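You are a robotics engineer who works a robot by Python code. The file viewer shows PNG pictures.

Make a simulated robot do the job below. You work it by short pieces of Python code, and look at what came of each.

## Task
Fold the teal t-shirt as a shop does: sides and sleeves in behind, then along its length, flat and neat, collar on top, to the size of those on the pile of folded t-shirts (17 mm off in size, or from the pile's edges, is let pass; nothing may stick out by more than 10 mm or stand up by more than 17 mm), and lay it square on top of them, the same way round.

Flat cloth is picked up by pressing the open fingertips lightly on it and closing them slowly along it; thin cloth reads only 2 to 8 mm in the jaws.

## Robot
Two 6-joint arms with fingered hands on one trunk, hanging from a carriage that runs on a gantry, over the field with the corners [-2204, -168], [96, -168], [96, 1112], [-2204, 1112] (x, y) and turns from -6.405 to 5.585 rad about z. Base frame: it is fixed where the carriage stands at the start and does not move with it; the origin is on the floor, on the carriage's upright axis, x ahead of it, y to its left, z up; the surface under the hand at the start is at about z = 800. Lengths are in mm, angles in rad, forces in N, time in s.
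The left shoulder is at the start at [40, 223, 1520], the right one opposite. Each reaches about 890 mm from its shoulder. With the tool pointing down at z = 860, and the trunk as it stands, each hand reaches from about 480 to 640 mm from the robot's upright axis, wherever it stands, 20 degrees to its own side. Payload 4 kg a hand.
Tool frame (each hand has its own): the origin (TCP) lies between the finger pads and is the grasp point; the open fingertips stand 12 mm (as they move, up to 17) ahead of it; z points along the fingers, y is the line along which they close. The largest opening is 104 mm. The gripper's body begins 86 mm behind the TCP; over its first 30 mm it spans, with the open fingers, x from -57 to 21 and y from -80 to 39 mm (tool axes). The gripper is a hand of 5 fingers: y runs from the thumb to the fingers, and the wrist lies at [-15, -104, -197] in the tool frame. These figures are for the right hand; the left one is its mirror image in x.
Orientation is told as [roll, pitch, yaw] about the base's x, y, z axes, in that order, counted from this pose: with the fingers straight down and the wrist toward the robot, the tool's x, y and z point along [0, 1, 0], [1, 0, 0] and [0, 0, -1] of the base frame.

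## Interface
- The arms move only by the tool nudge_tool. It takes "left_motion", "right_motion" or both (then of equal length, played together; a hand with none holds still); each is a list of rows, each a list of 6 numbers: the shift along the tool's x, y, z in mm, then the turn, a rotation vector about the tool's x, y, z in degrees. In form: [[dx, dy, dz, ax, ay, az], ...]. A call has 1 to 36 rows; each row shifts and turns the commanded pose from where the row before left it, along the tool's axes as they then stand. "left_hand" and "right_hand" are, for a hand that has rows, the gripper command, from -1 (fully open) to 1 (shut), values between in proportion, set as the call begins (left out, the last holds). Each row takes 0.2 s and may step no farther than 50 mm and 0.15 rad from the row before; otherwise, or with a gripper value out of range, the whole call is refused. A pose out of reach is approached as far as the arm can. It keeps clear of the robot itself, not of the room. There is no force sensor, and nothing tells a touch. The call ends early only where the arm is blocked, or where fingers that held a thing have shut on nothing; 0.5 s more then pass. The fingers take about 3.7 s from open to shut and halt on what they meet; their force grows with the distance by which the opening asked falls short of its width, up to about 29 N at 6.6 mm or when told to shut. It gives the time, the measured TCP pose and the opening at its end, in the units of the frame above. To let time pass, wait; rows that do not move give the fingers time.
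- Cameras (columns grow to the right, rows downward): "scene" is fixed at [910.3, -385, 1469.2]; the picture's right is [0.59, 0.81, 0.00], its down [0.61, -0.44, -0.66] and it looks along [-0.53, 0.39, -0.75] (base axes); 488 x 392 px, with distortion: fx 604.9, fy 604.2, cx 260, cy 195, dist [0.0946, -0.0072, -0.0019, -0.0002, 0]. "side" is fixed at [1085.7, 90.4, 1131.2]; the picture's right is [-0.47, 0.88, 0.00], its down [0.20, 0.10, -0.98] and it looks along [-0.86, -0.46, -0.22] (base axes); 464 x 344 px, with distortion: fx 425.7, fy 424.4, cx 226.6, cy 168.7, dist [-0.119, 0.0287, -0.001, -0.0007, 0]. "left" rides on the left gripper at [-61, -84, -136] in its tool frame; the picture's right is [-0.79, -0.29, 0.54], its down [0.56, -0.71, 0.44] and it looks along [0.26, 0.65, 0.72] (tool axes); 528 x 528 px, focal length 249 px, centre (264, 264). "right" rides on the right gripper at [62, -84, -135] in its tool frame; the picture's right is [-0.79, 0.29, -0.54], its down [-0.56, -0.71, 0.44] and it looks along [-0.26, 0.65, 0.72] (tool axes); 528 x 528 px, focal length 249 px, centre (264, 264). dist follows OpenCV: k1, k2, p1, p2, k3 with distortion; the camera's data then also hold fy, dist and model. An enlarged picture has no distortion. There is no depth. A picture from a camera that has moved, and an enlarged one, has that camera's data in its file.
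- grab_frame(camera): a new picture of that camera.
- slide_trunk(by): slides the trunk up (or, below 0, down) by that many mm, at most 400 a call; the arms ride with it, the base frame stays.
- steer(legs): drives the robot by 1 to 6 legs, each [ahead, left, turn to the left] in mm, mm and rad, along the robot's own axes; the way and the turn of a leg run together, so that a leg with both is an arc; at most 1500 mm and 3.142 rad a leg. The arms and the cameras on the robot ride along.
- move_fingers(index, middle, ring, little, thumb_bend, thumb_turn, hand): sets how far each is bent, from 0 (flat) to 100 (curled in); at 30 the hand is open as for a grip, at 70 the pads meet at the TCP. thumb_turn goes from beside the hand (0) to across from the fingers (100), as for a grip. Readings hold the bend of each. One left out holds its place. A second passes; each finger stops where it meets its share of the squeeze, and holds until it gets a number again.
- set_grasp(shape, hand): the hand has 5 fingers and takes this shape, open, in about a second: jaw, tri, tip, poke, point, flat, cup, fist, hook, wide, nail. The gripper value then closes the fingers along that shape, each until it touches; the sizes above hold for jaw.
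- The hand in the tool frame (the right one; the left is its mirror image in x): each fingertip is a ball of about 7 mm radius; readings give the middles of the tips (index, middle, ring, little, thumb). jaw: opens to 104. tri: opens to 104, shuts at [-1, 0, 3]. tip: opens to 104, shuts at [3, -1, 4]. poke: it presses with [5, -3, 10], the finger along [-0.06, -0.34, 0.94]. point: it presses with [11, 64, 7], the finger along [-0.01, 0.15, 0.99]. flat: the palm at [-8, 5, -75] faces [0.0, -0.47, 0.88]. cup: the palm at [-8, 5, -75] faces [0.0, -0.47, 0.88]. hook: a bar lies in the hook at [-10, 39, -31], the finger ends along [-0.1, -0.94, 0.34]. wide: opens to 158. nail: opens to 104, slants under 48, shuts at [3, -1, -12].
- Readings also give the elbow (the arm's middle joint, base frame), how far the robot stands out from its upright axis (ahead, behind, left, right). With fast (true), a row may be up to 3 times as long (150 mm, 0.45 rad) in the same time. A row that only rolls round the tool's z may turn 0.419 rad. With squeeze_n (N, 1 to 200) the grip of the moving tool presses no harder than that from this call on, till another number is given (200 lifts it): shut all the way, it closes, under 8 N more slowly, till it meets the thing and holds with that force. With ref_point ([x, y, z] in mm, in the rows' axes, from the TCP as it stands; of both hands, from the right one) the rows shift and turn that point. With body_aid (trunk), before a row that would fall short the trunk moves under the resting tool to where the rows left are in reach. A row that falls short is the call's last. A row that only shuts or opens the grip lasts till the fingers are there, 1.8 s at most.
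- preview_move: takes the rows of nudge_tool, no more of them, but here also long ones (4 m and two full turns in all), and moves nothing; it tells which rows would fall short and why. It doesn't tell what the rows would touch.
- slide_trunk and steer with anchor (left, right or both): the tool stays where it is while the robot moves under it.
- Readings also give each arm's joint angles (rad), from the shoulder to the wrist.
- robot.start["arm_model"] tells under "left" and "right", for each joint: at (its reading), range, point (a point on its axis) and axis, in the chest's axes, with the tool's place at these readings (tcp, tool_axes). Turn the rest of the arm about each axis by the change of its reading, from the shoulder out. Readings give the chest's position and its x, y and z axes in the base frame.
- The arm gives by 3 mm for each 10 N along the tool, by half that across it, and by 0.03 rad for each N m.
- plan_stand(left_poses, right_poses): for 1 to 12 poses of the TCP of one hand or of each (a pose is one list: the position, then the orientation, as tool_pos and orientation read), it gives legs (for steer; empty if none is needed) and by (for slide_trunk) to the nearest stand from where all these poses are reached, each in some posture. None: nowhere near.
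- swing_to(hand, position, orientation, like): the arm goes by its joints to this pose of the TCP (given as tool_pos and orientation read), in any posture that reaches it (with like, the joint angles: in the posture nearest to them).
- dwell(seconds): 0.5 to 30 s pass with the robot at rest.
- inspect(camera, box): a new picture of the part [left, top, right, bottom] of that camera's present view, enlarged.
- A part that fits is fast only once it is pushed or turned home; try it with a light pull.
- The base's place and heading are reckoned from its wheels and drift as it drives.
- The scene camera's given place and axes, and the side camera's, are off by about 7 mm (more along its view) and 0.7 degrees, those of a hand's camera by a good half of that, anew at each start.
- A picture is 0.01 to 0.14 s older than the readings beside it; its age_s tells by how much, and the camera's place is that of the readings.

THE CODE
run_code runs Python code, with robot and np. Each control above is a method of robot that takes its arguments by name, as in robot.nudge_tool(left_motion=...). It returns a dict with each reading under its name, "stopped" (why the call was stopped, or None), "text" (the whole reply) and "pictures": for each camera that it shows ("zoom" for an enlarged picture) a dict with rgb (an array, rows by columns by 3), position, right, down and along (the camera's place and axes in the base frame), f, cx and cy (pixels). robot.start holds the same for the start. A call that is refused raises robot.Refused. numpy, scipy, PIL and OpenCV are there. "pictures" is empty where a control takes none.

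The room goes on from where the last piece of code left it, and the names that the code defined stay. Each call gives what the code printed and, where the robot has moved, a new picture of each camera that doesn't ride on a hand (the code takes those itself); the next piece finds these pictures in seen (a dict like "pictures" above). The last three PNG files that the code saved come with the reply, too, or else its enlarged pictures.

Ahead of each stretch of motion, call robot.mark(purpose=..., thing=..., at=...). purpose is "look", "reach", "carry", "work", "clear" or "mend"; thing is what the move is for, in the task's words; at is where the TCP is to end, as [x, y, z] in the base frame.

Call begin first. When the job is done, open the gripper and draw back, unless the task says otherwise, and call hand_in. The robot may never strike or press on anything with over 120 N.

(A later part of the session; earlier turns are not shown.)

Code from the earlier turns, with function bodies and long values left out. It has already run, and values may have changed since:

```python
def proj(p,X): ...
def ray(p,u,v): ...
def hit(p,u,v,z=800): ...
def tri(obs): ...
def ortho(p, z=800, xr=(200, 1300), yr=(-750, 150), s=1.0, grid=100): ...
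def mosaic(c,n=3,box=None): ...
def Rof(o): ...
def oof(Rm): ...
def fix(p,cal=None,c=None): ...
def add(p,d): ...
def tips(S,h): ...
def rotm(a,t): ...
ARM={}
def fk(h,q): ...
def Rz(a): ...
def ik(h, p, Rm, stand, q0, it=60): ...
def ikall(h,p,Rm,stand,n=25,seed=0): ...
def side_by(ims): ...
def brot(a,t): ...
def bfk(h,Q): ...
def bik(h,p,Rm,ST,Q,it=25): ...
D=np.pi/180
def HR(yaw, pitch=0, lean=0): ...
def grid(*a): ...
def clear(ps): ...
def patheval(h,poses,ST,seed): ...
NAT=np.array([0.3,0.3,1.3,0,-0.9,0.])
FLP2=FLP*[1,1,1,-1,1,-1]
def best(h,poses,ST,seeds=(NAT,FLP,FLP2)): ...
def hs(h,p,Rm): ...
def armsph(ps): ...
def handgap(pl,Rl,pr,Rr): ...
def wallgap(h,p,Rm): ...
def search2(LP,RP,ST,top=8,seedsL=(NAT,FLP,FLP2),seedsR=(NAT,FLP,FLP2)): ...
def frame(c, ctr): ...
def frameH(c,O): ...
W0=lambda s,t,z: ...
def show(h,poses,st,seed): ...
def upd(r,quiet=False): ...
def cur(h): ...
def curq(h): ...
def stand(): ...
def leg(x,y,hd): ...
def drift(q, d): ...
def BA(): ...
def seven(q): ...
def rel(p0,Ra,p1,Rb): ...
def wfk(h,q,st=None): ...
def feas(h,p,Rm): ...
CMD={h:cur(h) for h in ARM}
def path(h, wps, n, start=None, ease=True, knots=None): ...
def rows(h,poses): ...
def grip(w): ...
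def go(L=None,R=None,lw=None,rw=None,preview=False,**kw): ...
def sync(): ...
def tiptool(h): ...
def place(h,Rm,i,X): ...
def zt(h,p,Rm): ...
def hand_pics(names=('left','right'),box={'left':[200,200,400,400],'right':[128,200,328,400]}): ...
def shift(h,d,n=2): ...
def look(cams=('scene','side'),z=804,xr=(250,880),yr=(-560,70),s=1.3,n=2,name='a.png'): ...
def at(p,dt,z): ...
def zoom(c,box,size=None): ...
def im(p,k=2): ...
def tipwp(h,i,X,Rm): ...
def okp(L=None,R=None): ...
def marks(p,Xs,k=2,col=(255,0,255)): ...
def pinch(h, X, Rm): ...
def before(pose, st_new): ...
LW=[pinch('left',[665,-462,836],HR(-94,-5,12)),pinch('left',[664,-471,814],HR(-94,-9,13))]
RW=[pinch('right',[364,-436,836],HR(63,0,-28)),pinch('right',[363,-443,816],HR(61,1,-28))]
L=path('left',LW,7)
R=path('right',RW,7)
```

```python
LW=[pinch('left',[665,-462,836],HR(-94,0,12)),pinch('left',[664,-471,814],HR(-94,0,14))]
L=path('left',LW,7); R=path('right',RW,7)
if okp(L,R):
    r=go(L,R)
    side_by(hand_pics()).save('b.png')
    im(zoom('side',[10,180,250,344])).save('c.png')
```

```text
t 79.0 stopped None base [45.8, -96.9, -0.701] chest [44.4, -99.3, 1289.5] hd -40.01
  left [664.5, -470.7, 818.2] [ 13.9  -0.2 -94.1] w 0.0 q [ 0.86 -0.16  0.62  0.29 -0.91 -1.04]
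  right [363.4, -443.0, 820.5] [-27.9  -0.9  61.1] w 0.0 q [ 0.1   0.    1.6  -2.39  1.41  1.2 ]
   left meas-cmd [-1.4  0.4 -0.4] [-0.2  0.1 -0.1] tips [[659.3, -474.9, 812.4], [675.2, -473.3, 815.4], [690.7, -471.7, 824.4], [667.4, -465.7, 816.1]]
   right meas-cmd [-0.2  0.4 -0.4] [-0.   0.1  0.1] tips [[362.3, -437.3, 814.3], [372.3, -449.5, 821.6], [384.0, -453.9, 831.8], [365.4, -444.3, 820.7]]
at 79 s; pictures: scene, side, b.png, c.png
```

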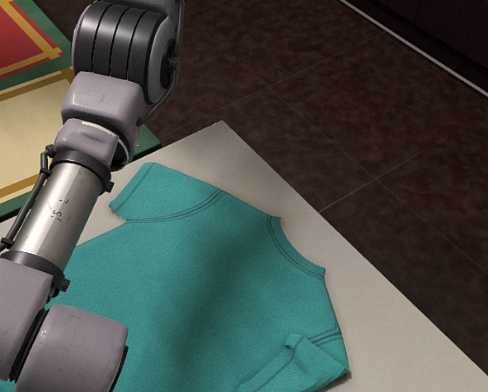

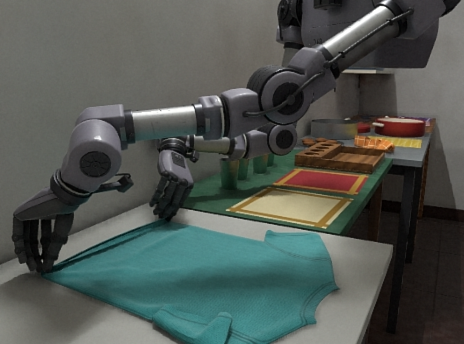

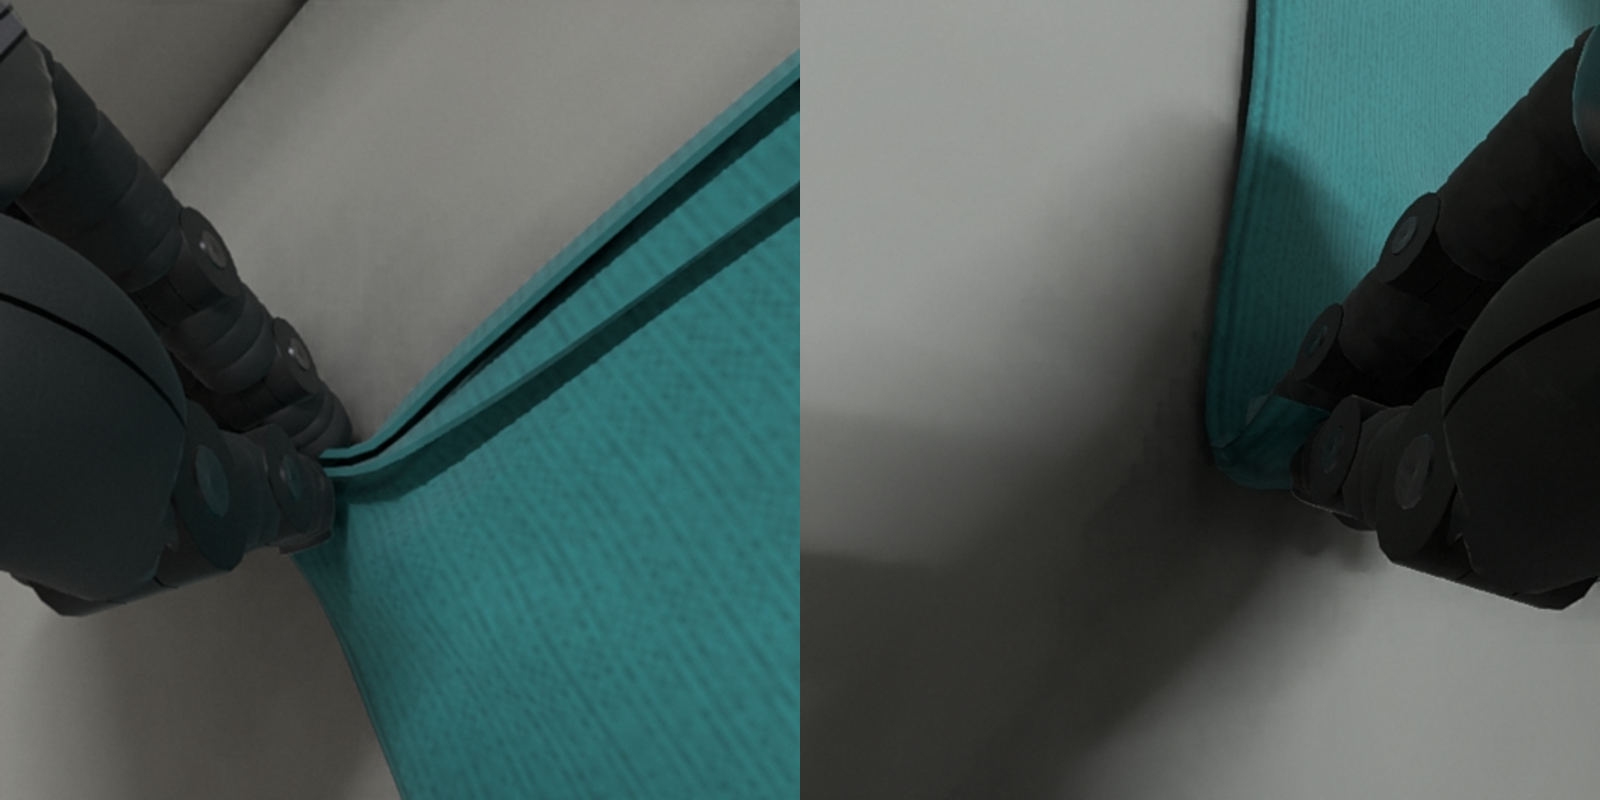

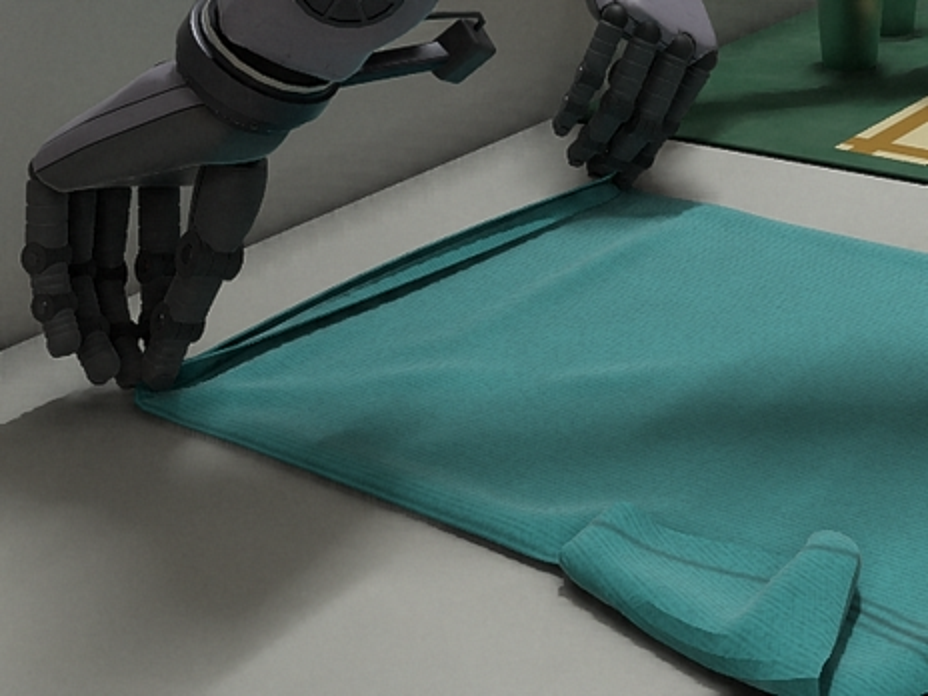

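```python
robot.mark(purpose='clear',thing='hem of the teal t-shirt',at=(CMD['left'][0]+[0,0,50]).tolist())
pl,Rl=CMD['left']; pr,Rr=CMD['right']
L=path('left',[(pl+[0,-3,0],Rl),(pl+[0,-8,4],HR(-94,3,14)),(pl+[0,-6,55],HR(-94,5,14))],11,knots=[0,.3,.55,1])
R=path('right',[(pr+[0,-3,0],Rr),(pr+[0,-12,3],HR(61,-4,-28)),(pr+[0,-12,55],HR(61,-8,-28))],11,knots=[0,.3,.55,1])
print(min(wallgap('right',*w) for w in R))
if okp(L,R):
    r=go(L,R,40,40)
    side_by(hand_pics(box={'left':[200,250,470,520],'right':[80,200,328,448]})).save('b.png')
    im(zoom('side',[10,180,250,344])).save('c.png')
```

```text
19.292896315442363
t 82.3 stopped None base [45.8, -96.9, -0.701] chest [44.3, -99.2, 1289.5] hd -40.01
  left [664.6, -476.4, 872.8] [ 13.9  -4.9 -94. ] w 39.7 q [ 0.79 -0.16  0.91  0.32 -1.07 -1.  ]
  right [363.5, -453.7, 875.7] [-27.8   7.7  60.8] w 40.0 q [ 0.16 -0.04  1.78 -2.58  1.6   1.3 ]
   left meas-cmd [-1.3  0.7 -0.8] [ 0.1  0.1 -0. ] tips [[655.7, -502.9, 869.2], [672.9, -504.5, 873.8], [689.4, -504.9, 881.5], [666.9, -449.4, 867.5]]
   right meas-cmd [-0.1  1.7 -0.2] [ 0.4  0.  -0.2] tips [[371.4, -428.4, 864.1], [386.3, -435.2, 873.0], [399.2, -441.2, 885.6], [351.1, -479.1, 876.6]]
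at 83 s; pictures: scene, side, b.png, c.png
```

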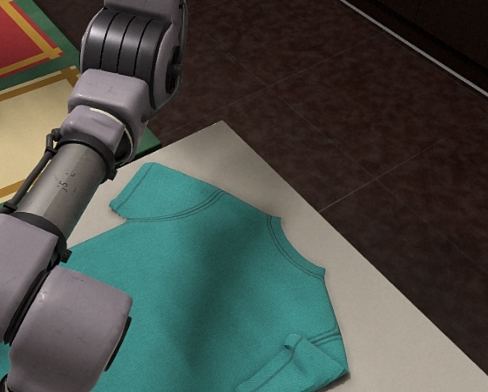

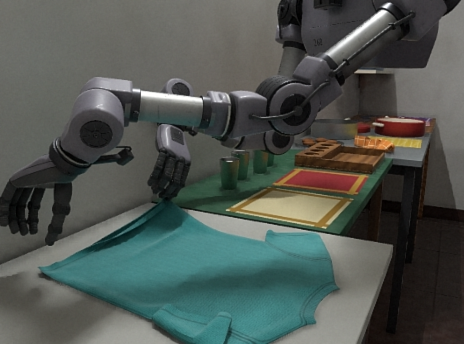

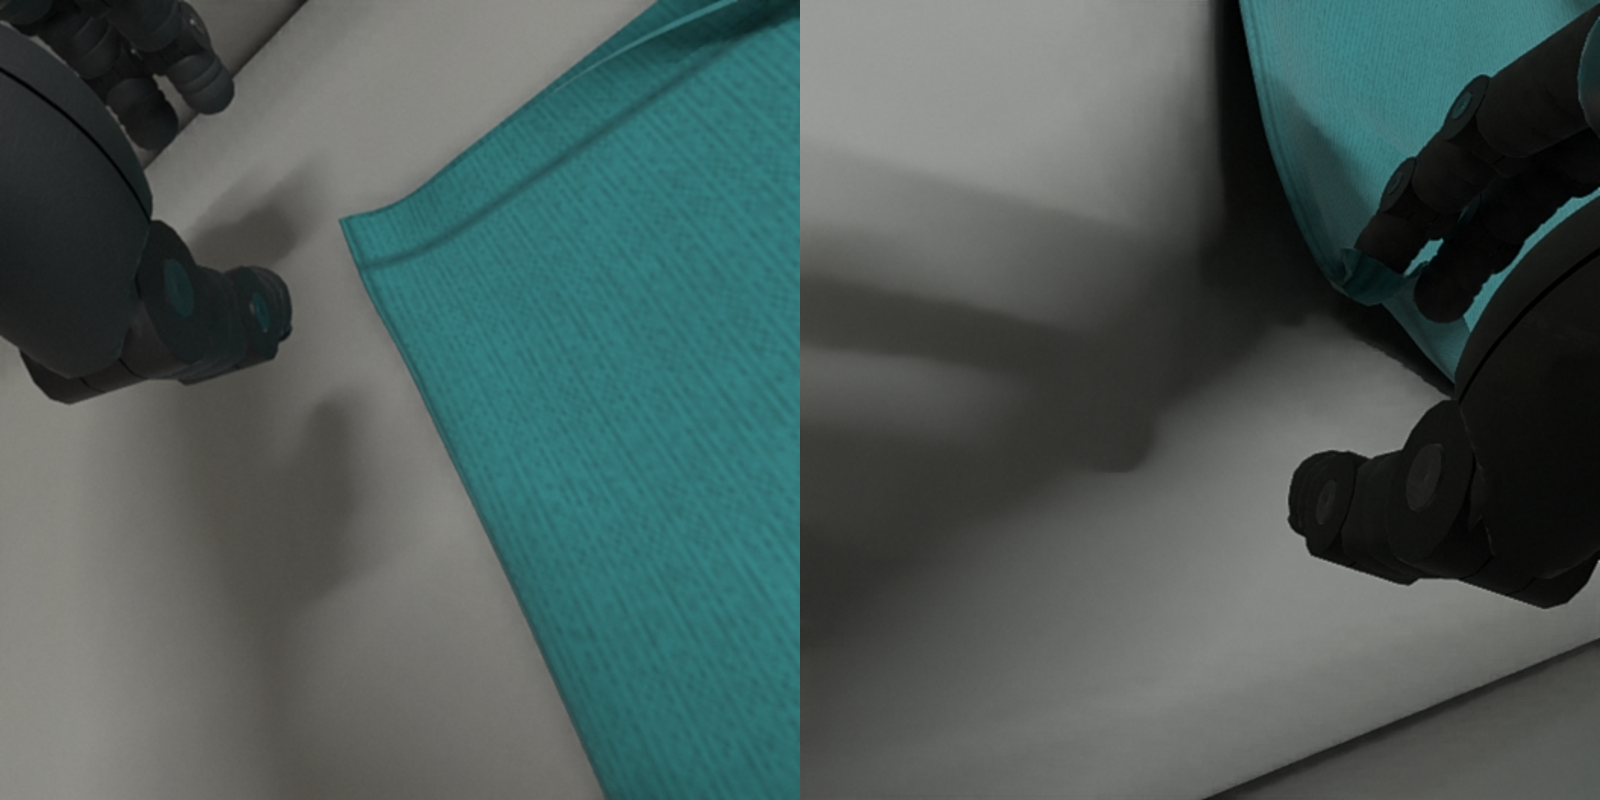

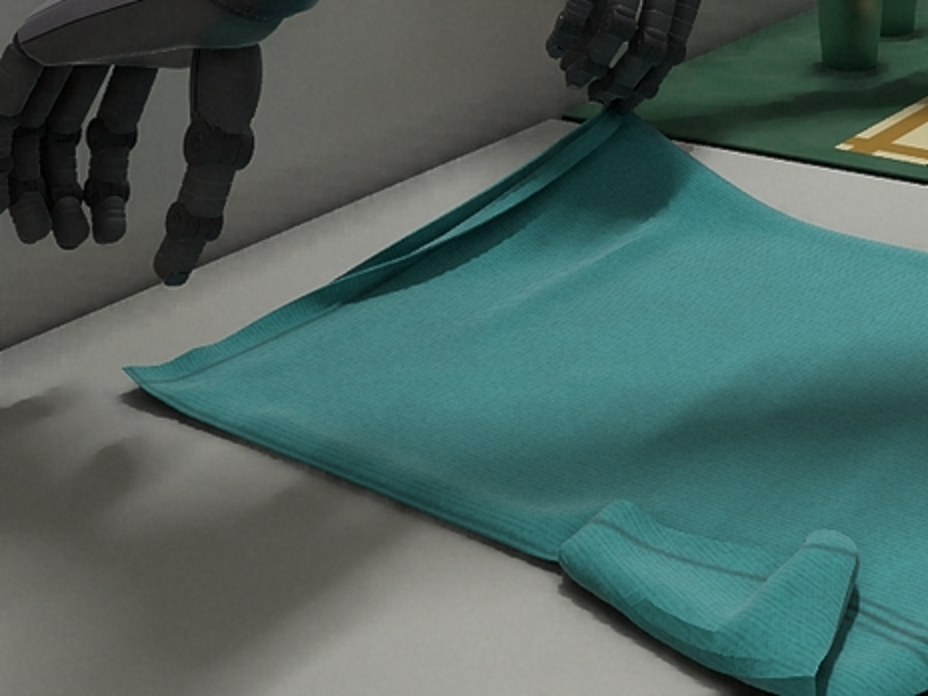

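```python
zb=zoom('side',[140,180,200,225]); zd=zoom('right',[225,250,305,330])
side_by([im(zb),im(zd,1.5)]).save('a.png')
```

```text
at 83 s; pictures: a.png
```

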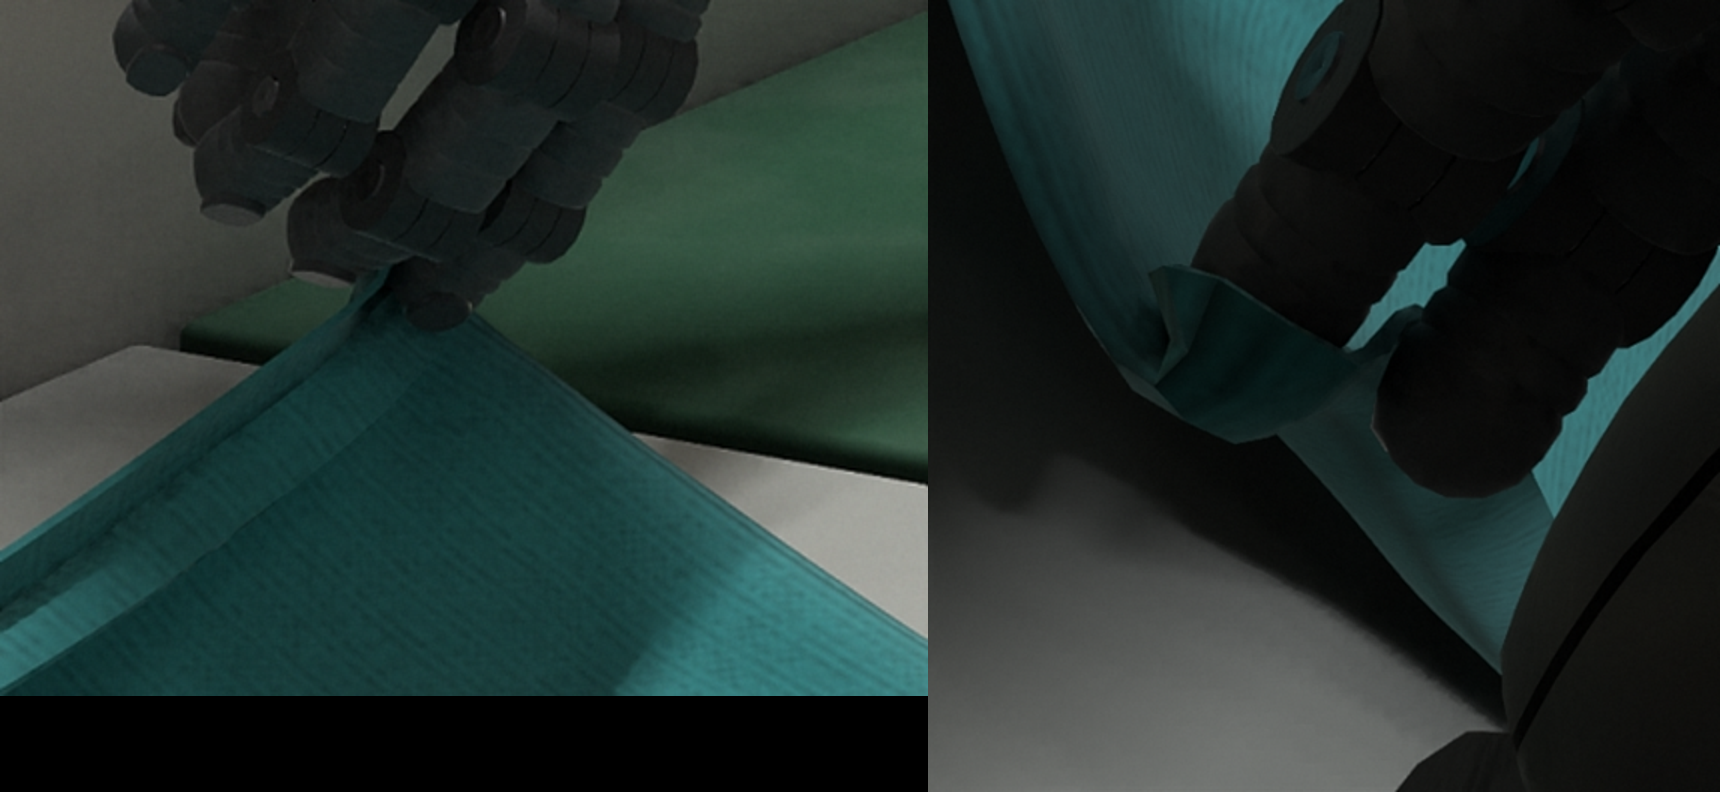

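```python
pr,Rr=CMD['right']
R=path('right',[(pr+[-10,-24,0],HR(58,-14,-28))],11,ease=False)
print(min(wallgap('right',*w) for w in R)); show('right',[R[-1]],stand(),curq('right'))
robot.mark(purpose='mend',thing='hem corner caught on the fingers',at=R[-1][0].tolist())
if okp(None,R):
    r=go(None,R,rw=104)
    side_by([im(zoom('side',[10,180,250,344]))]+hand_pics(('right',),box={'right':[80,150,378,448]})).save('b.png')
```

```text
34.09601999518952
  r [ 354. -479.  876.] q [ 0.17 -0.02  1.81 -2.68  1.62  1.32] err 0.0 marg 0.18 sv 98 cl 24
t 85.5 stopped None base [45.8, -96.9, -0.701] chest [44.3, -99.3, 1289.5] hd -40.01
  left [664.9, -476.6, 872.7] [ 13.9  -4.9 -94. ] w 39.7 q [ 0.79 -0.16  0.91  0.32 -1.07 -1.  ]
  right [353.5, -478.7, 875.5] [-27.9  13.9  58.2] w 97.9 q [ 0.17 -0.02  1.81 -2.68  1.62  1.32]
   right meas-cmd [-0.1  0.7 -0.4] [0.1 0.  0.2] tips [[375.6, -428.0, 854.1], [393.0, -435.3, 862.6], [408.7, -441.6, 875.5], [323.6, -528.5, 888.4]]
at 86 s; pictures: scene, side, b.png
```

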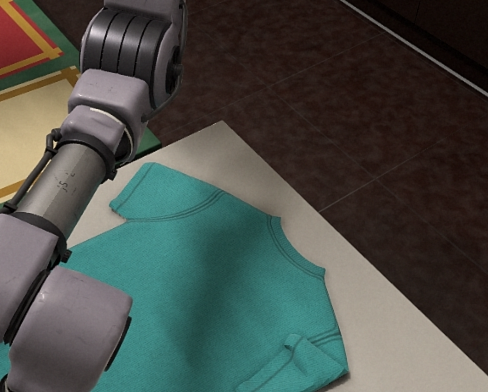

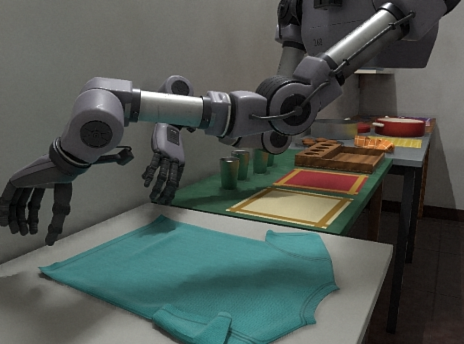

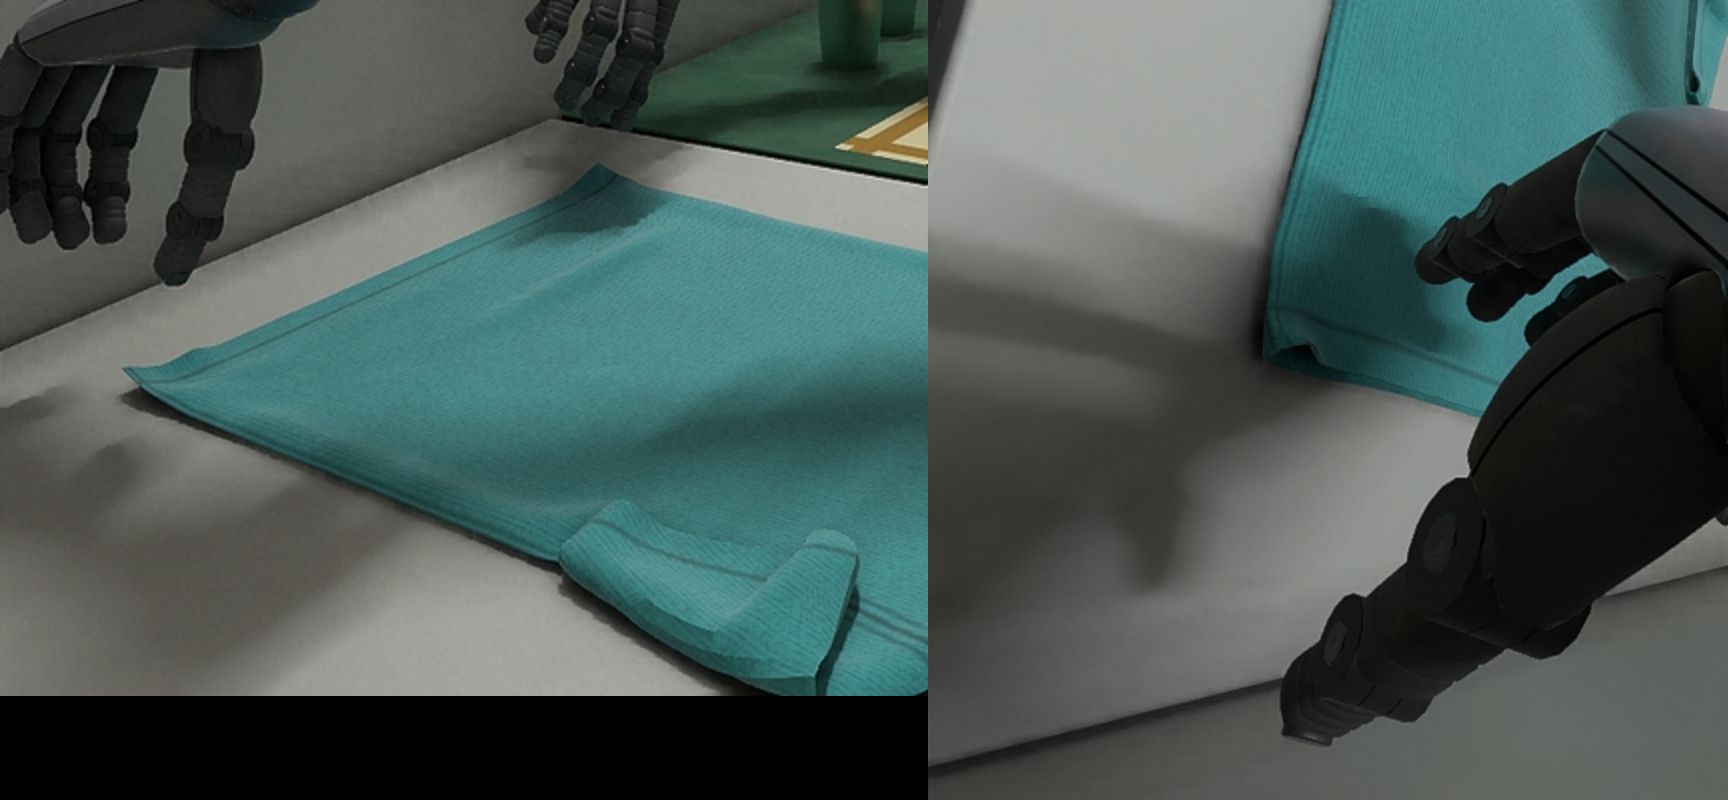

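```python
for q1 in [0.3,0.45,0.6,0.8,1.0]:
    row=[]
    for q2 in [-0.15,-0.2,-0.25,-0.3,-0.35]:
        p,Rm,_=wfk('left',[q1,q2,1.9-q1,0.,-1.2,0.])
        row.append(int(feas('left',p,Rm)))
    print(q1,row)
Ms=look(('scene','side'),name='a.png')
```

```text
0.3 [1, 1, 0, 0, 0]
0.45 [1, 1, 1, 0, 0]
0.6 [0, 0, 0, 0, 0]
0.8 [0, 0, 0, 0, 0]
1.0 [0, 0, 0, 0, 0]
at 91 s; pictures: scene, side, a.png
```

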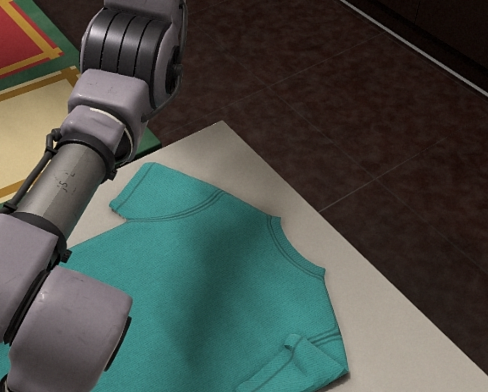

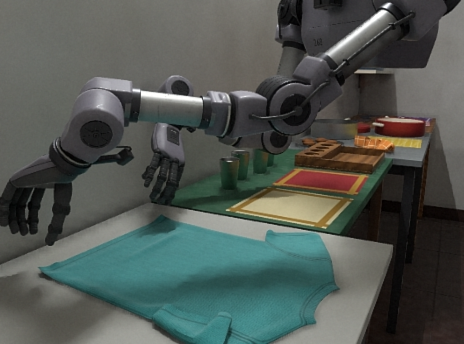

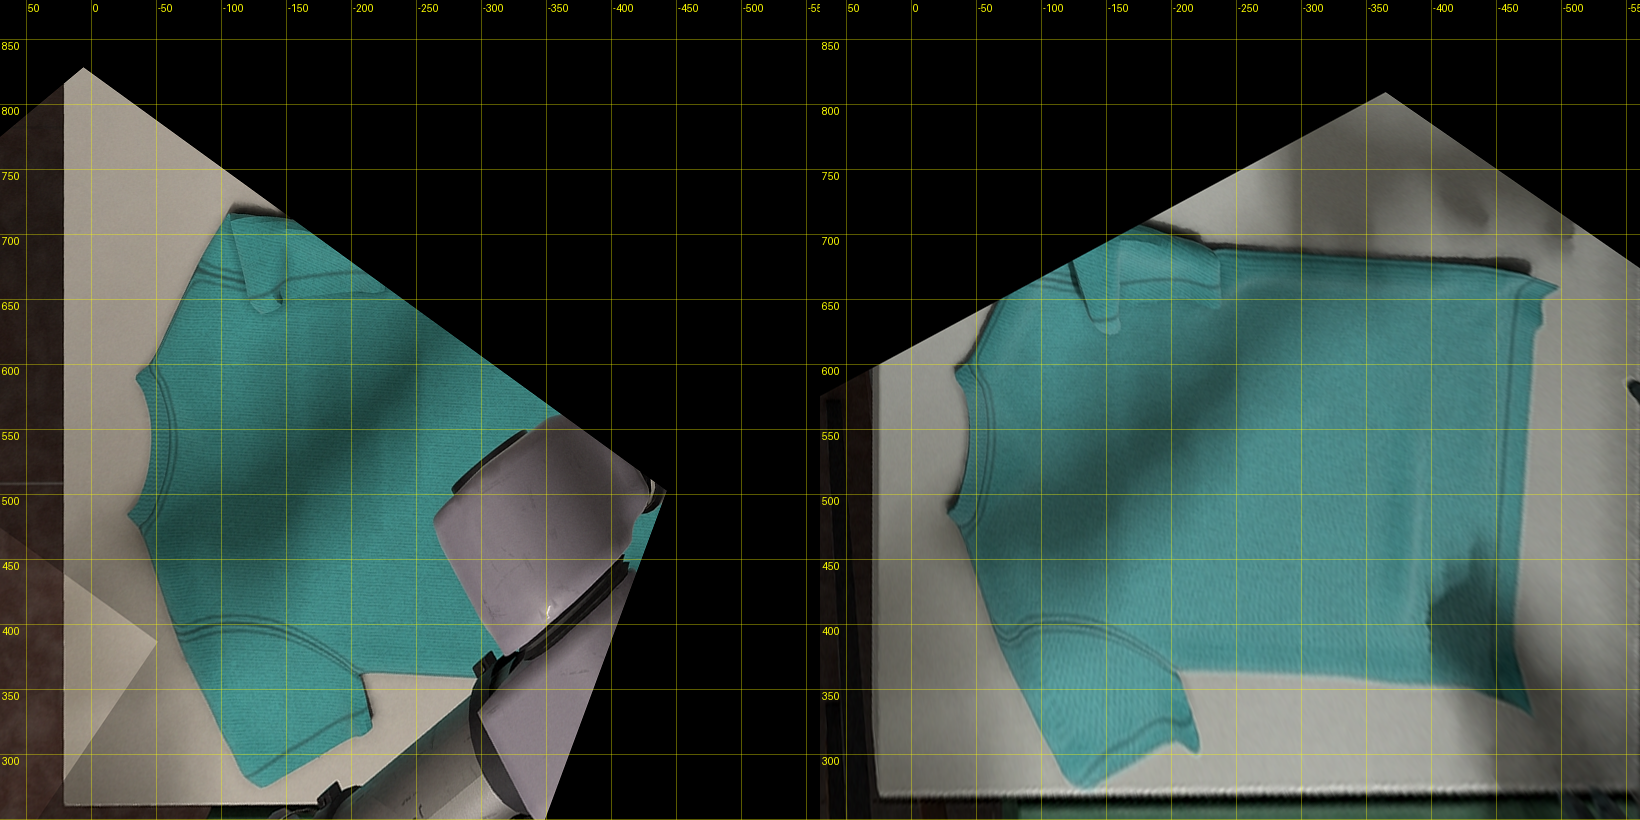

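```python
for q1 in [0.3,0.45,0.6,0.8]:
    for q2 in [-0.2,-0.25,-0.3,-0.35]:
        p,Rm,_=wfk('left',[q1,q2,1.8-q1,0.,-1.2,0.])
        t=robot.preview_move(left_motion=[rel(*CMD['left'],p,Rm)])['text'].split('\n')[0]
        print(q1,q2,p.round(),t[:130])
```

```text
0.3 -0.2 [ 577. -355.  811.] every row is in reach
0.3 -0.25 [ 557. -377.  816.] left hand would fall short: row 1 (row 1: the arm would meet the robot's body; short by 27.0 mm and 0.157 rad; the last pose is in
0.3 -0.3 [ 536. -400.  822.] left hand would fall short: row 1 (row 1: the arm would meet the robot's body; short by 45.0 mm and 0.279 rad; the last pose is in
0.3 -0.35 [ 515. -421.  829.] left hand would fall short: row 1 (row 1: the arm would meet the robot's body; short by 60.0 mm and 0.349 rad; the last pose is in
0.45 -0.2 [ 606. -391.  835.] every row is in reach
0.45 -0.25 [ 583. -415.  840.] every row is in reach
0.45 -0.3 [ 560. -438.  846.] left hand would fall short: row 1 (row 1: the arm would meet the robot's body; short by 12.0 mm and 0.105 rad; the last pose is in
0.45 -0.35 [ 537. -461.  853.] left hand would fall short: row 1 (row 1: the arm would meet the robot's body; short by 31.0 mm and 0.227 rad; the last pose is in
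0.6 -0.2 [ 633. -424.  865.] every row is in reach
0.6 -0.25 [ 608. -449.  870.] every row is in reach
0.6 -0.3 [ 583. -473.  876.] every row is in reach
0.6 -0.35 [ 557. -496.  883.] left hand would fall short: row 1 (row 1: the arm would meet the robot's body; short by 8.0 mm and 0.07 rad; the last pose is in r
0.8 -0.2 [ 664. -461.  914.] every row is in reach
0.8 -0.25 [ 637. -486.  918.] every row is in reach
0.8 -0.3 [ 609. -511.  924.] every row is in reach
0.8 -0.35 [ 581. -534.  931.] every row is in reach
at 94 s; pictures: scene, side
```

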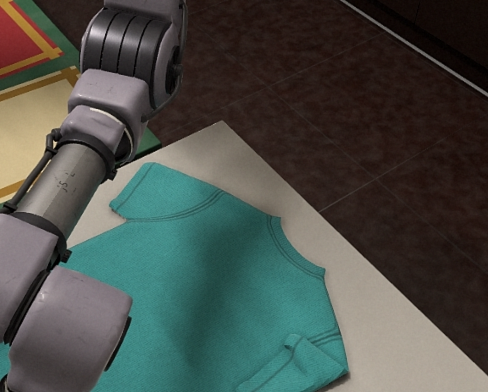

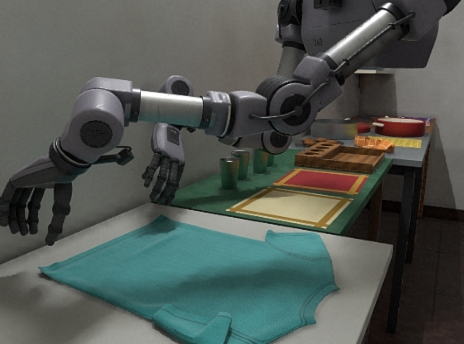

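```python
for h in ARM: ARM[h]['rng'][1,0]=-0.40
def q2min(q1): return np.interp(q1,[0.2,0.3,0.45,0.6,0.8],[-0.19,-0.22,-0.28,-0.335,-0.40])
_bik=bik
def bik(h,p,Rm,ST,Q,it=25):
    s=_bik(h,p,Rm,ST,Q,it); s['marg']=np.minimum(s['marg'],2*(s['q'][:,1]-q2min(s['q'][:,0]))); return s
def patheval(h,poses,ST,seed):
    Q=np.array(np.broadcast_to(seed,(len(ST),6))); N=len(ST); ok=np.ones(N,bool); mg=np.full(N,9.); sv=np.full(N,999.); cl=np.full(N,999.); Qs=[]
    for i,(p,Rm) in enumerate(poses):
        Q=Q.copy(); Q[:,2]=np.maximum(Q[:,2],0.4)
        s=bik(h,p,Rm,ST,Q,40 if i==0 else 20); Q=s['q']; Qs.append(Q)
        ok&=s['err']<1; mg=np.minimum(mg,s['marg']); sv=np.minimum(sv,s['sv']); cl=np.minimum(cl,clear(s['ps']))
    return dict(ok=ok,marg=mg,sv=sv,cl=cl,Q=np.array(Qs),score=np.where(ok,np.minimum(np.minimum(mg/0.2,sv/30),cl/30),-1))
c=86.5; W=frameH(c,(512,-411))
ST=grid([-50,0,50,92],[-165,-125,-85,-45],np.arange(-37.5,-1,5)*D,np.arange(1130,1450,50))
LP={(psi,ln):[(W(s,350,z),HR(c-90+psi,pt,ln)) for s,z,pt in ((115,825,5),(88,960,5),(-70,825,20))] for psi in [0,-20] for ln in [0,-12]}
RP={(psi,ln):[(W(s,15,z),HR(c-90+psi,pt,ln)) for s,z,pt in ((148,814,0),(88,875,10),(32,822,25))] for psi in [0,12] for ln in [0,10,-12]}
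print('right flipped'); o=search2(LP,RP,ST,6,seedsL=(NAT,),seedsR=(FLP2,))
print('right natural'); o=search2(LP,RP,ST,6,seedsL=(NAT,),seedsR=(NAT,))
print('near fold')
ST=grid([-300,-225,-150,-75,0],[-165,-125,-85,-45],np.arange(-37.5,-1,5)*D,np.arange(1130,1450,50))
LP={(psi,ln):[(W(s,t,z),HR(c-90+psi,pt,ln)) for s,t,z,pt in ((-235,340,814,0),(-88,340,950,0),(60,340,828,-25))] for psi in [0,-20] for ln in [0,-12]}
RP={(psi,ln):[(W(s,15,z),HR(c-90+psi,pt,ln)) for s,z,pt in ((-148,814,0),(-88,875,0),(-32,822,-25))] for psi in [0,12] for ln in [0,10,-12]}
print('right flipped'); o=search2(LP,RP,ST,6,seedsL=(NAT,),seedsR=(FLP2,))
print('right natural'); o=search2(LP,RP,ST,6,seedsL=(NAT,),seedsR=(NAT,))
```

```text
right flipped
1.25 (-20, -12) (12, 10) 55 273 [  92.  -165.   -12.5 1380. ] [ 0.1  0.   1.5  0.4 -0.9 -0.2] [ 0.5  0.   0.8 -2.6  0.8  2.5]
0.89 (-20, 0) (12, 10) 14 247 [  92.  -165.   -22.5 1380. ] [-0.1  0.1  1.7  0.1 -0.9 -0. ] [ 0.7 -0.1  0.4 -2.6  0.7  2.3]
0.85 (-20, -12) (0, 10) 21 256 [  92.  -125.   -17.5 1380. ] [ 0.1  0.   1.6  0.3 -0.9 -0.1] [ 0.5  0.   0.7 -2.7  0.7  2.7]
0.78 (-20, 0) (12, 0) 3 223 [  92.  -165.   -17.5 1430. ] [ 0.   0.   1.4  0.1 -0.7 -0.2] [ 0.6 -0.1  0.4 -2.7  0.5  2.4]
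0.78 (-20, -12) (12, 0) 19 249 [  92.  -165.   -17.5 1430. ] [ 0.   0.1  1.4  0.5 -0.8 -0.2] [ 0.6 -0.1  0.4 -2.7  0.5  2.4]
0.67 (-20, 0) (0, 10) 6 230 [  92.  -165.   -17.5 1430. ] [ 0.   0.   1.4  0.1 -0.7 -0.2] [ 0.6 -0.1  0.3 -2.6  0.4  2.5]
right natural
1.25 (-20, -12) (12, 10) 34 273 [   0.  -165.    -7.5 1330. ] [ 0.4 -0.   1.2  0.4 -1.  -0.3] [ 0.8 -0.1  0.7  0.3 -0.8 -0.3]
0.91 (-20, -12) (0, 10) 17 256 [   0.  -165.    -2.5 1380. ] [ 0.6 -0.1  0.9  0.4 -0.8 -0.5] [ 0.7 -0.   0.6  0.1 -0.6  0. ]
0.91 (-20, -12) (12, 0) 15 249 [   0.  -165.    -2.5 1380. ] [ 0.6 -0.1  0.9  0.4 -0.8 -0.5] [ 0.7 -0.1  0.6  0.1 -0.7 -0.2]
0.46 (-20, -12) (0, 0) 1 232 [   0.  -165.    -2.5 1380. ] [ 0.6 -0.1  0.9  0.4 -0.8 -0.5] [ 0.7 -0.1  0.6 -0.2 -0.6  0.2]
0.42 (-20, 0) (12, 10) 3 247 [  50.  -165.   -12.5 1380. ] [ 0.2 -0.1  1.4  0.1 -0.9 -0.2] [ 0.7 -0.2  0.6  0.3 -0.8 -0.4]
0.35 (-20, -12) (12, -12) 1 224 [   0.  -165.    -2.5 1380. ] [ 0.6 -0.1  0.9  0.4 -0.8 -0.5] [ 0.7 -0.1  0.6 -0.3 -0.6 -0. ]
near fold
right flipped
right natural
at 94 s; pictures: none, as the robot has not moved
```

```python
ST=grid([-120,-80,-40,0,40],[-165,-125,-85,-45,0],np.arange(-37.5,-1,5)*D,np.arange(1150,1450,50))
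for ept in [-25,-10]:
    LP={(psi,ln):[(W(s,t,z),HR(c-90+psi,pt,ln)) for s,t,z,pt in ((-235,340,814,0),(-88,340,950,0),(60,340,828,ept))] for psi in [0,-20] for ln in [0,-12,-22]}
    RP={(psi,ln):[(W(s,15,z),HR(c-90+psi,pt,ln)) for s,z,pt in ((-148,814,0),(-88,875,0),(-32,822,ept))] for psi in [0,15] for ln in [0,10,20]}
    print(ept,'right flipped'); o=search2(LP,RP,ST,5,seedsL=(NAT,),seedsR=(FLP2,))
    print('right natural'); o=search2(LP,RP,ST,4,seedsL=(NAT,),seedsR=(NAT,))
```

```text
-25 right flipped
0.62 (0, -22) (15, 20) 8 276 [ -40.  -165.   -12.5 1400. ] [-0.5 -0.1  1.9  0.2 -0.7  0.1] [ 0.   0.2  1.3 -2.3  0.9  2.5]
0.62 (-20, -22) (15, 20) 25 281 [   0.  -125.   -17.5 1400. ] [-0.6 -0.1  2.   0.4 -0.9 -0.3] [ 0.   0.2  1.3 -2.2  1.   2.4]
0.5 (-20, -12) (15, 20) 8 255 [ -40.  -165.   -12.5 1350. ] [-0.5 -0.1  2.1  0.2 -1.1 -0.3] [ 0.   0.2  1.5 -2.3  1.1  2.6]
0.43 (-20, -22) (0, 20) 5 276 [   0.  -125.   -17.5 1400. ] [-0.6 -0.1  2.   0.4 -0.9 -0.3] [-0.1  0.2  1.4 -2.4  0.8  2.7]
0.38 (0, -22) (0, 20) 1 267 [ -40.  -165.   -17.5 1400. ] [-0.6 -0.1  2.   0.2 -0.7  0.2] [-0.   0.1  1.4 -2.5  0.8  2.7]
right natural
1.04 (-20, -22) (0, 20) 16 276 [  40.  -165.    -7.5 1400. ] [-0.6 -0.1  2.   0.5 -1.  -0.4] [-0.4 -0.   1.9  0.4 -0.9 -0.1]
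0.8 (-20, -22) (15, 10) 12 260 [   0.  -165.    -7.5 1400. ] [-0.5 -0.1  2.   0.5 -1.  -0.4] [-0.2 -0.1  1.8  0.3 -1.  -0.4]
0.62 (0, -22) (15, 20) 5 276 [ -40.  -165.   -12.5 1400. ] [-0.5 -0.1  1.9  0.2 -0.7  0.1] [ 0.  -0.1  1.6  0.5 -1.1 -0.4]
0.62 (-20, -12) (15, 20) 4 255 [ -80.  -165.   -12.5 1300. ] [-0.4 -0.1  2.2  0.2 -1.3 -0.2] [ 0.1 -0.1  1.8  0.4 -1.4 -0.3]
-10 right flipped
1.23 (-20, -22) (0, 20) 67 289 [ -40.  -125.   -22.5 1400. ] [-0.6  0.   2.   0.4 -0.8 -0.1] [ 0.1  0.1  1.2 -2.4  0.9  2.6]
0.91 (-20, -12) (0, 20) 34 265 [ -80.  -125.   -22.5 1350. ] [-0.5 -0.1  2.1  0.2 -1.  -0.1] [ 0.2  0.   1.3 -2.5  1.   2.7]
0.89 (-20, -22) (15, 10) 68 280 [ -80.  -125.   -12.5 1350. ] [-0.3 -0.1  2.   0.4 -1.1 -0.2] [ 0.1  0.2  1.4 -2.5  1.   2.6]
0.84 (0, -22) (0, 20) 26 267 [ -80.  -165.   -17.5 1400. ] [-0.5 -0.   1.9  0.2 -0.7  0.2] [ 0.1  0.   1.2 -2.5  0.8  2.7]
0.77 (0, -22) (15, 10) 13 265 [ -80.  -165.   -12.5 1400. ] [-0.4 -0.1  1.9  0.2 -0.8  0.1] [ 0.1  0.1  1.3 -2.5  0.9  2.5]
right natural
1.07 (-20, -22) (0, 20) 36 289 [   0.  -165.    -7.5 1400. ] [-0.5 -0.1  2.   0.5 -1.  -0.4] [-0.2 -0.1  1.8  0.4 -0.9 -0.1]
0.9 (-20, -22) (15, 10) 26 280 [ -80.  -125.   -12.5 1350. ] [-0.3 -0.1  2.   0.4 -1.1 -0.2] [ 0.1 -0.1  1.6  0.3 -1.2 -0.4]
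0.62 (0, -22) (15, 20) 9 286 [ -40.  -165.   -12.5 1400. ] [-0.5 -0.1  1.9  0.2 -0.7  0.1] [ 0.  -0.1  1.6  0.5 -1.1 -0.4]
0.62 (-20, -12) (15, 20) 12 280 [ -40.  -165.   -12.5 1400. ] [-0.5 -0.1  2.   0.3 -0.9 -0.3] [ 0.  -0.1  1.6  0.5 -1.1 -0.4]
at 94 s; pictures: none, as the robot has not moved
```

```python
robot.mark(purpose='reach',thing='collar end of the teal t-shirt',at=[537,-76,815])
r=upd(robot.slide_trunk(by=85))
r=upd(robot.steer(legs=[leg(90,-162,-13.5)])); sync()
Mh=look(('left','right'),name='a.png')
Rl=HR(-8,0,-3); pl=np.array([536,-78,850.])
L=path('left',[(np.array([680,-150,930.]),HR(-40,2,5)),(pl,Rl)],14)
gr=(W(150,14,885),HR(c-90+10,0,9))
R=path('right',[gr],14)
show('left',L[1::3],stand(),curq('left')); show('right',R[1::3],stand(),curq('right'))
print(min(handgap(*a,*b) for a,b in zip(L,R)),okp(L,R))
```

```text
t 95.8 stopped None base [45.8, -96.9, -0.701] chest [44.3, -99.2, 1374.4] hd -40.01
  left [664.6, -476.2, 957.2] [ 13.9  -4.8 -94. ] w 39.7 q [ 0.79 -0.16  0.91  0.32 -1.07 -1.  ]
  right [353.5, -478.4, 959.7] [-27.9  14.   58.3] w 97.9 q [ 0.17 -0.03  1.81 -2.69  1.62  1.31]
t 97.5 stopped None base [87.7, -162.4, -0.233] chest [91.8, -161.9, 1374.5] hd -13.21
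  left [815.9, -218.6, 958.2] [ 13.9  -5.  -67.2] w 39.7 q [ 0.79 -0.16  0.91  0.32 -1.07 -1.  ]
  right [539.1, -360.5, 960.3] [-27.8  14.   85. ] w 97.9 q [ 0.17 -0.03  1.81 -2.69  1.62  1.32]
  l [ 785. -203.  955.] q [ 0.65 -0.18  1.15  0.23 -1.15 -0.86] err 0.2 marg 0.22 sv 101 cl 232
  l [ 718. -169.  941.] q [ 0.41 -0.23  1.48  0.07 -1.24 -0.63] err 0.0 marg 0.08 sv 105 cl 209
  l [ 645. -133.  917.] q [ 0.17 -0.28  1.73 -0.08 -1.24 -0.4 ] err 0.0 marg -0.17 sv 98 cl 183
  l [ 580. -100.  882.] q [-0.06 -0.31  1.86 -0.19 -1.14 -0.19] err 0.2 marg -0.24 sv 93 cl 163
  l [536. -78. 850.] q [-0.2  -0.32  1.89 -0.26 -1.02 -0.  ] err 0.0 marg -0.25 sv 89 cl 132
  r [ 552. -365.  953.] q [ 0.19 -0.01  1.75 -2.67  1.55  1.46] err 0.0 marg 0.19 sv 102 cl 81
  r [ 580. -375.  936.] q [ 0.25  0.01  1.6  -2.65  1.41  1.77] err 0.0 marg 0.21 sv 104 cl 69
  r [ 612. -387.  916.] q [ 0.32  0.03  1.43 -2.66  1.26  2.13] err 0.0 marg 0.20 sv 100 cl 57
  r [ 641. -398.  898.] q [ 0.4   0.04  1.26 -2.68  1.13  2.48] err 0.0 marg 0.18 sv 92 cl 48
  r [ 663. -406.  885.] q [ 0.46  0.04  1.13 -2.71  1.04  2.73] err 0.0 marg 0.15 sv 84 cl 42
left hand would fall short: row 6, 7, 8, 9, 10, 11, 12 (row 6: the arm would meet the robot's body; short by 11.0 mm and 0.035 rad; the last pose is in reach with the trunk moved by 150.0 mm; with body_aid the robot looks for a place from which the rows are in reach)
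left fingertips at the last pose, as now bent (base frame): [[561.0, -90.0, 847.0], [565.0, -73.0, 846.0], [566.0, -55.0, 849.0], [569.0, -33.0, 860.0], [508.0, -75.0, 847.0]]
right fingertips at the last pose, as now bent (base frame): [[718.0, -389.0, 884.0], [722.0, -409.0, 879.0], [724.0, -430.0, 880.0], [722.0, -457.0, 894.0], [603.0, -413.0, 883.0]]
150.4953340657456 False
at 100 s; pictures: scene, side, a.png
```

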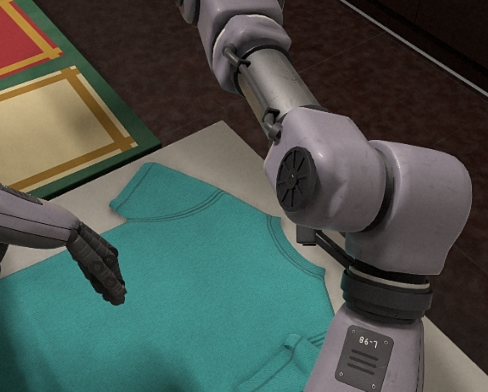

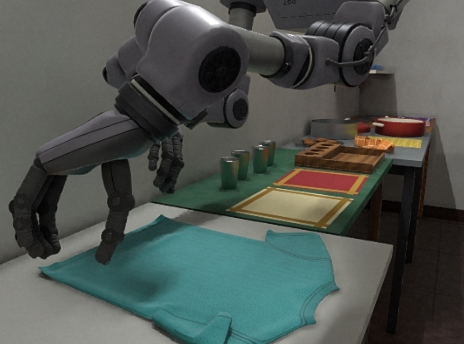

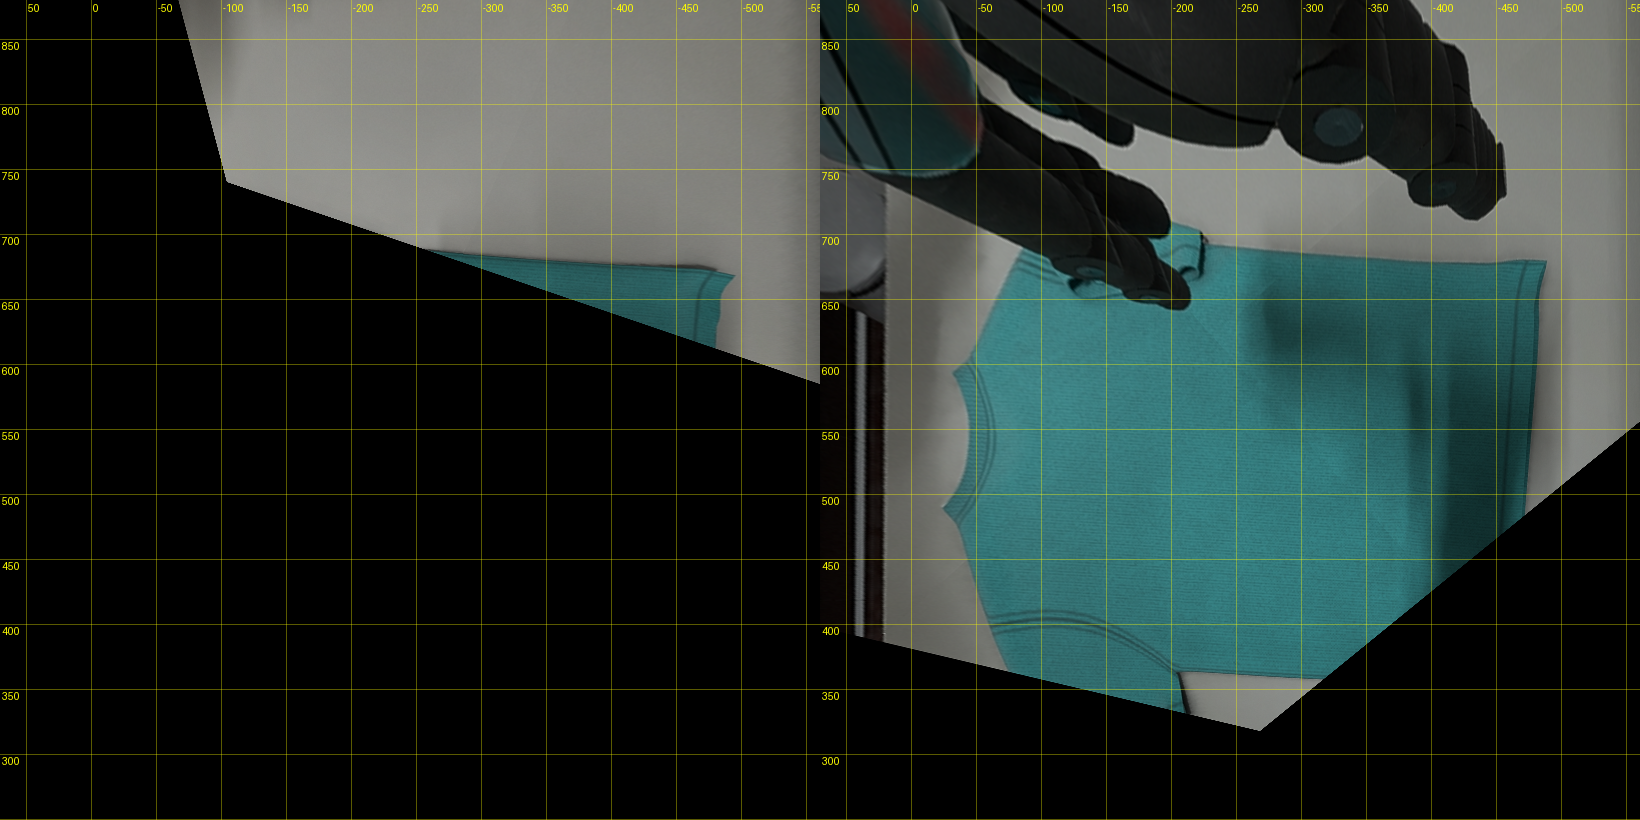

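```python
Rl=HR(-67,1,2); pl=np.array([535,-102,0.]); pl[2]=810.0-(tiptool('left')@Rl.T)[[0,1,4],2].min()
print(zt('left',pl,Rl))
L=path('left',[(np.array([660,-135,915.]),HR(-67,3,8)),(pl+[0,0,22],Rl),(pl,Rl)],16,knots=[0,.42,.8,1])
gr=(W(150,14,890),HR(c-90+12,0,10))
R=path('right',[gr],16)
show('left',L[1::3]+[(pl+[4,68,0],Rl)],stand(),curq('left'))
print(min(handgap(*a,*b) for a,b in zip(L,R)),min(wallgap('right',*w) for w in R))
if okp(L,R):
    r=go(L,R,rw=28)
    side_by(hand_pics()).save('a.png')
```

```text
[[ 538.  -129.7  810. ]
 [ 554.7 -123.5  810.9]
 [ 571.  -116.4  815.2]
 [ 589.3 -106.1  828.3]
 [ 524.1  -76.8  810.4]]
  l [ 782. -197.  953.] q [ 0.65 -0.15  1.16  0.32 -1.19 -0.98] err 0.2 marg 0.25 sv 99 cl 229
  l [ 711. -157.  934.] q [ 0.42 -0.12  1.49  0.35 -1.35 -0.95] err 0.0 marg 0.28 sv 106 cl 205
  l [ 628. -125.  901.] q [ 0.18 -0.1   1.74  0.38 -1.42 -0.94] err 0.0 marg 0.17 sv 98 cl 173
  l [ 544. -104.  849.] q [-0.05 -0.1   1.86  0.42 -1.38 -0.97] err 0.2 marg 0.19 sv 93 cl 131
  l [ 535. -102.  822.] q [-0.07 -0.08  1.8   0.44 -1.32 -1.  ] err 0.0 marg 0.21 sv 95 cl 104
  l [539. -34. 814.] q [-0.11  0.14  1.8   0.65 -1.26 -0.97] err 0.1 marg 0.54 sv 92 cl 96
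147.43327857252677 50.00163207460787
t 105.1 stopped None base [87.7, -162.4, -0.233] chest [91.5, -162.1, 1374.5] hd -13.21
  left [534.4, -102.5, 814.4] [  1.8  -1.  -67.1] w 39.7 q [-0.07 -0.08  1.77  0.45 -1.3  -1.  ]
  right [662.3, -407.0, 890.3] [10.   0.1  8.5] w 26.9 q [ 0.47  0.05  1.11 -2.67  1.06  2.69]
   left meas-cmd [-0.6 -0.5  0.5] [-0.1  0.2 -0.1] tips [[537.3, -130.2, 810.5], [554.0, -124.0, 811.4], [570.3, -116.9, 815.5], [523.5, -77.3, 810.9]]
   right meas-cmd [-0.3 -0.8  0.3] [ 0.   0.1 -0. ] tips [[682.7, -396.1, 887.7], [685.0, -412.7, 884.6], [686.2, -431.3, 886.1], [640.5, -410.2, 887.3]]
at 105 s; pictures: scene, side, a.png
```

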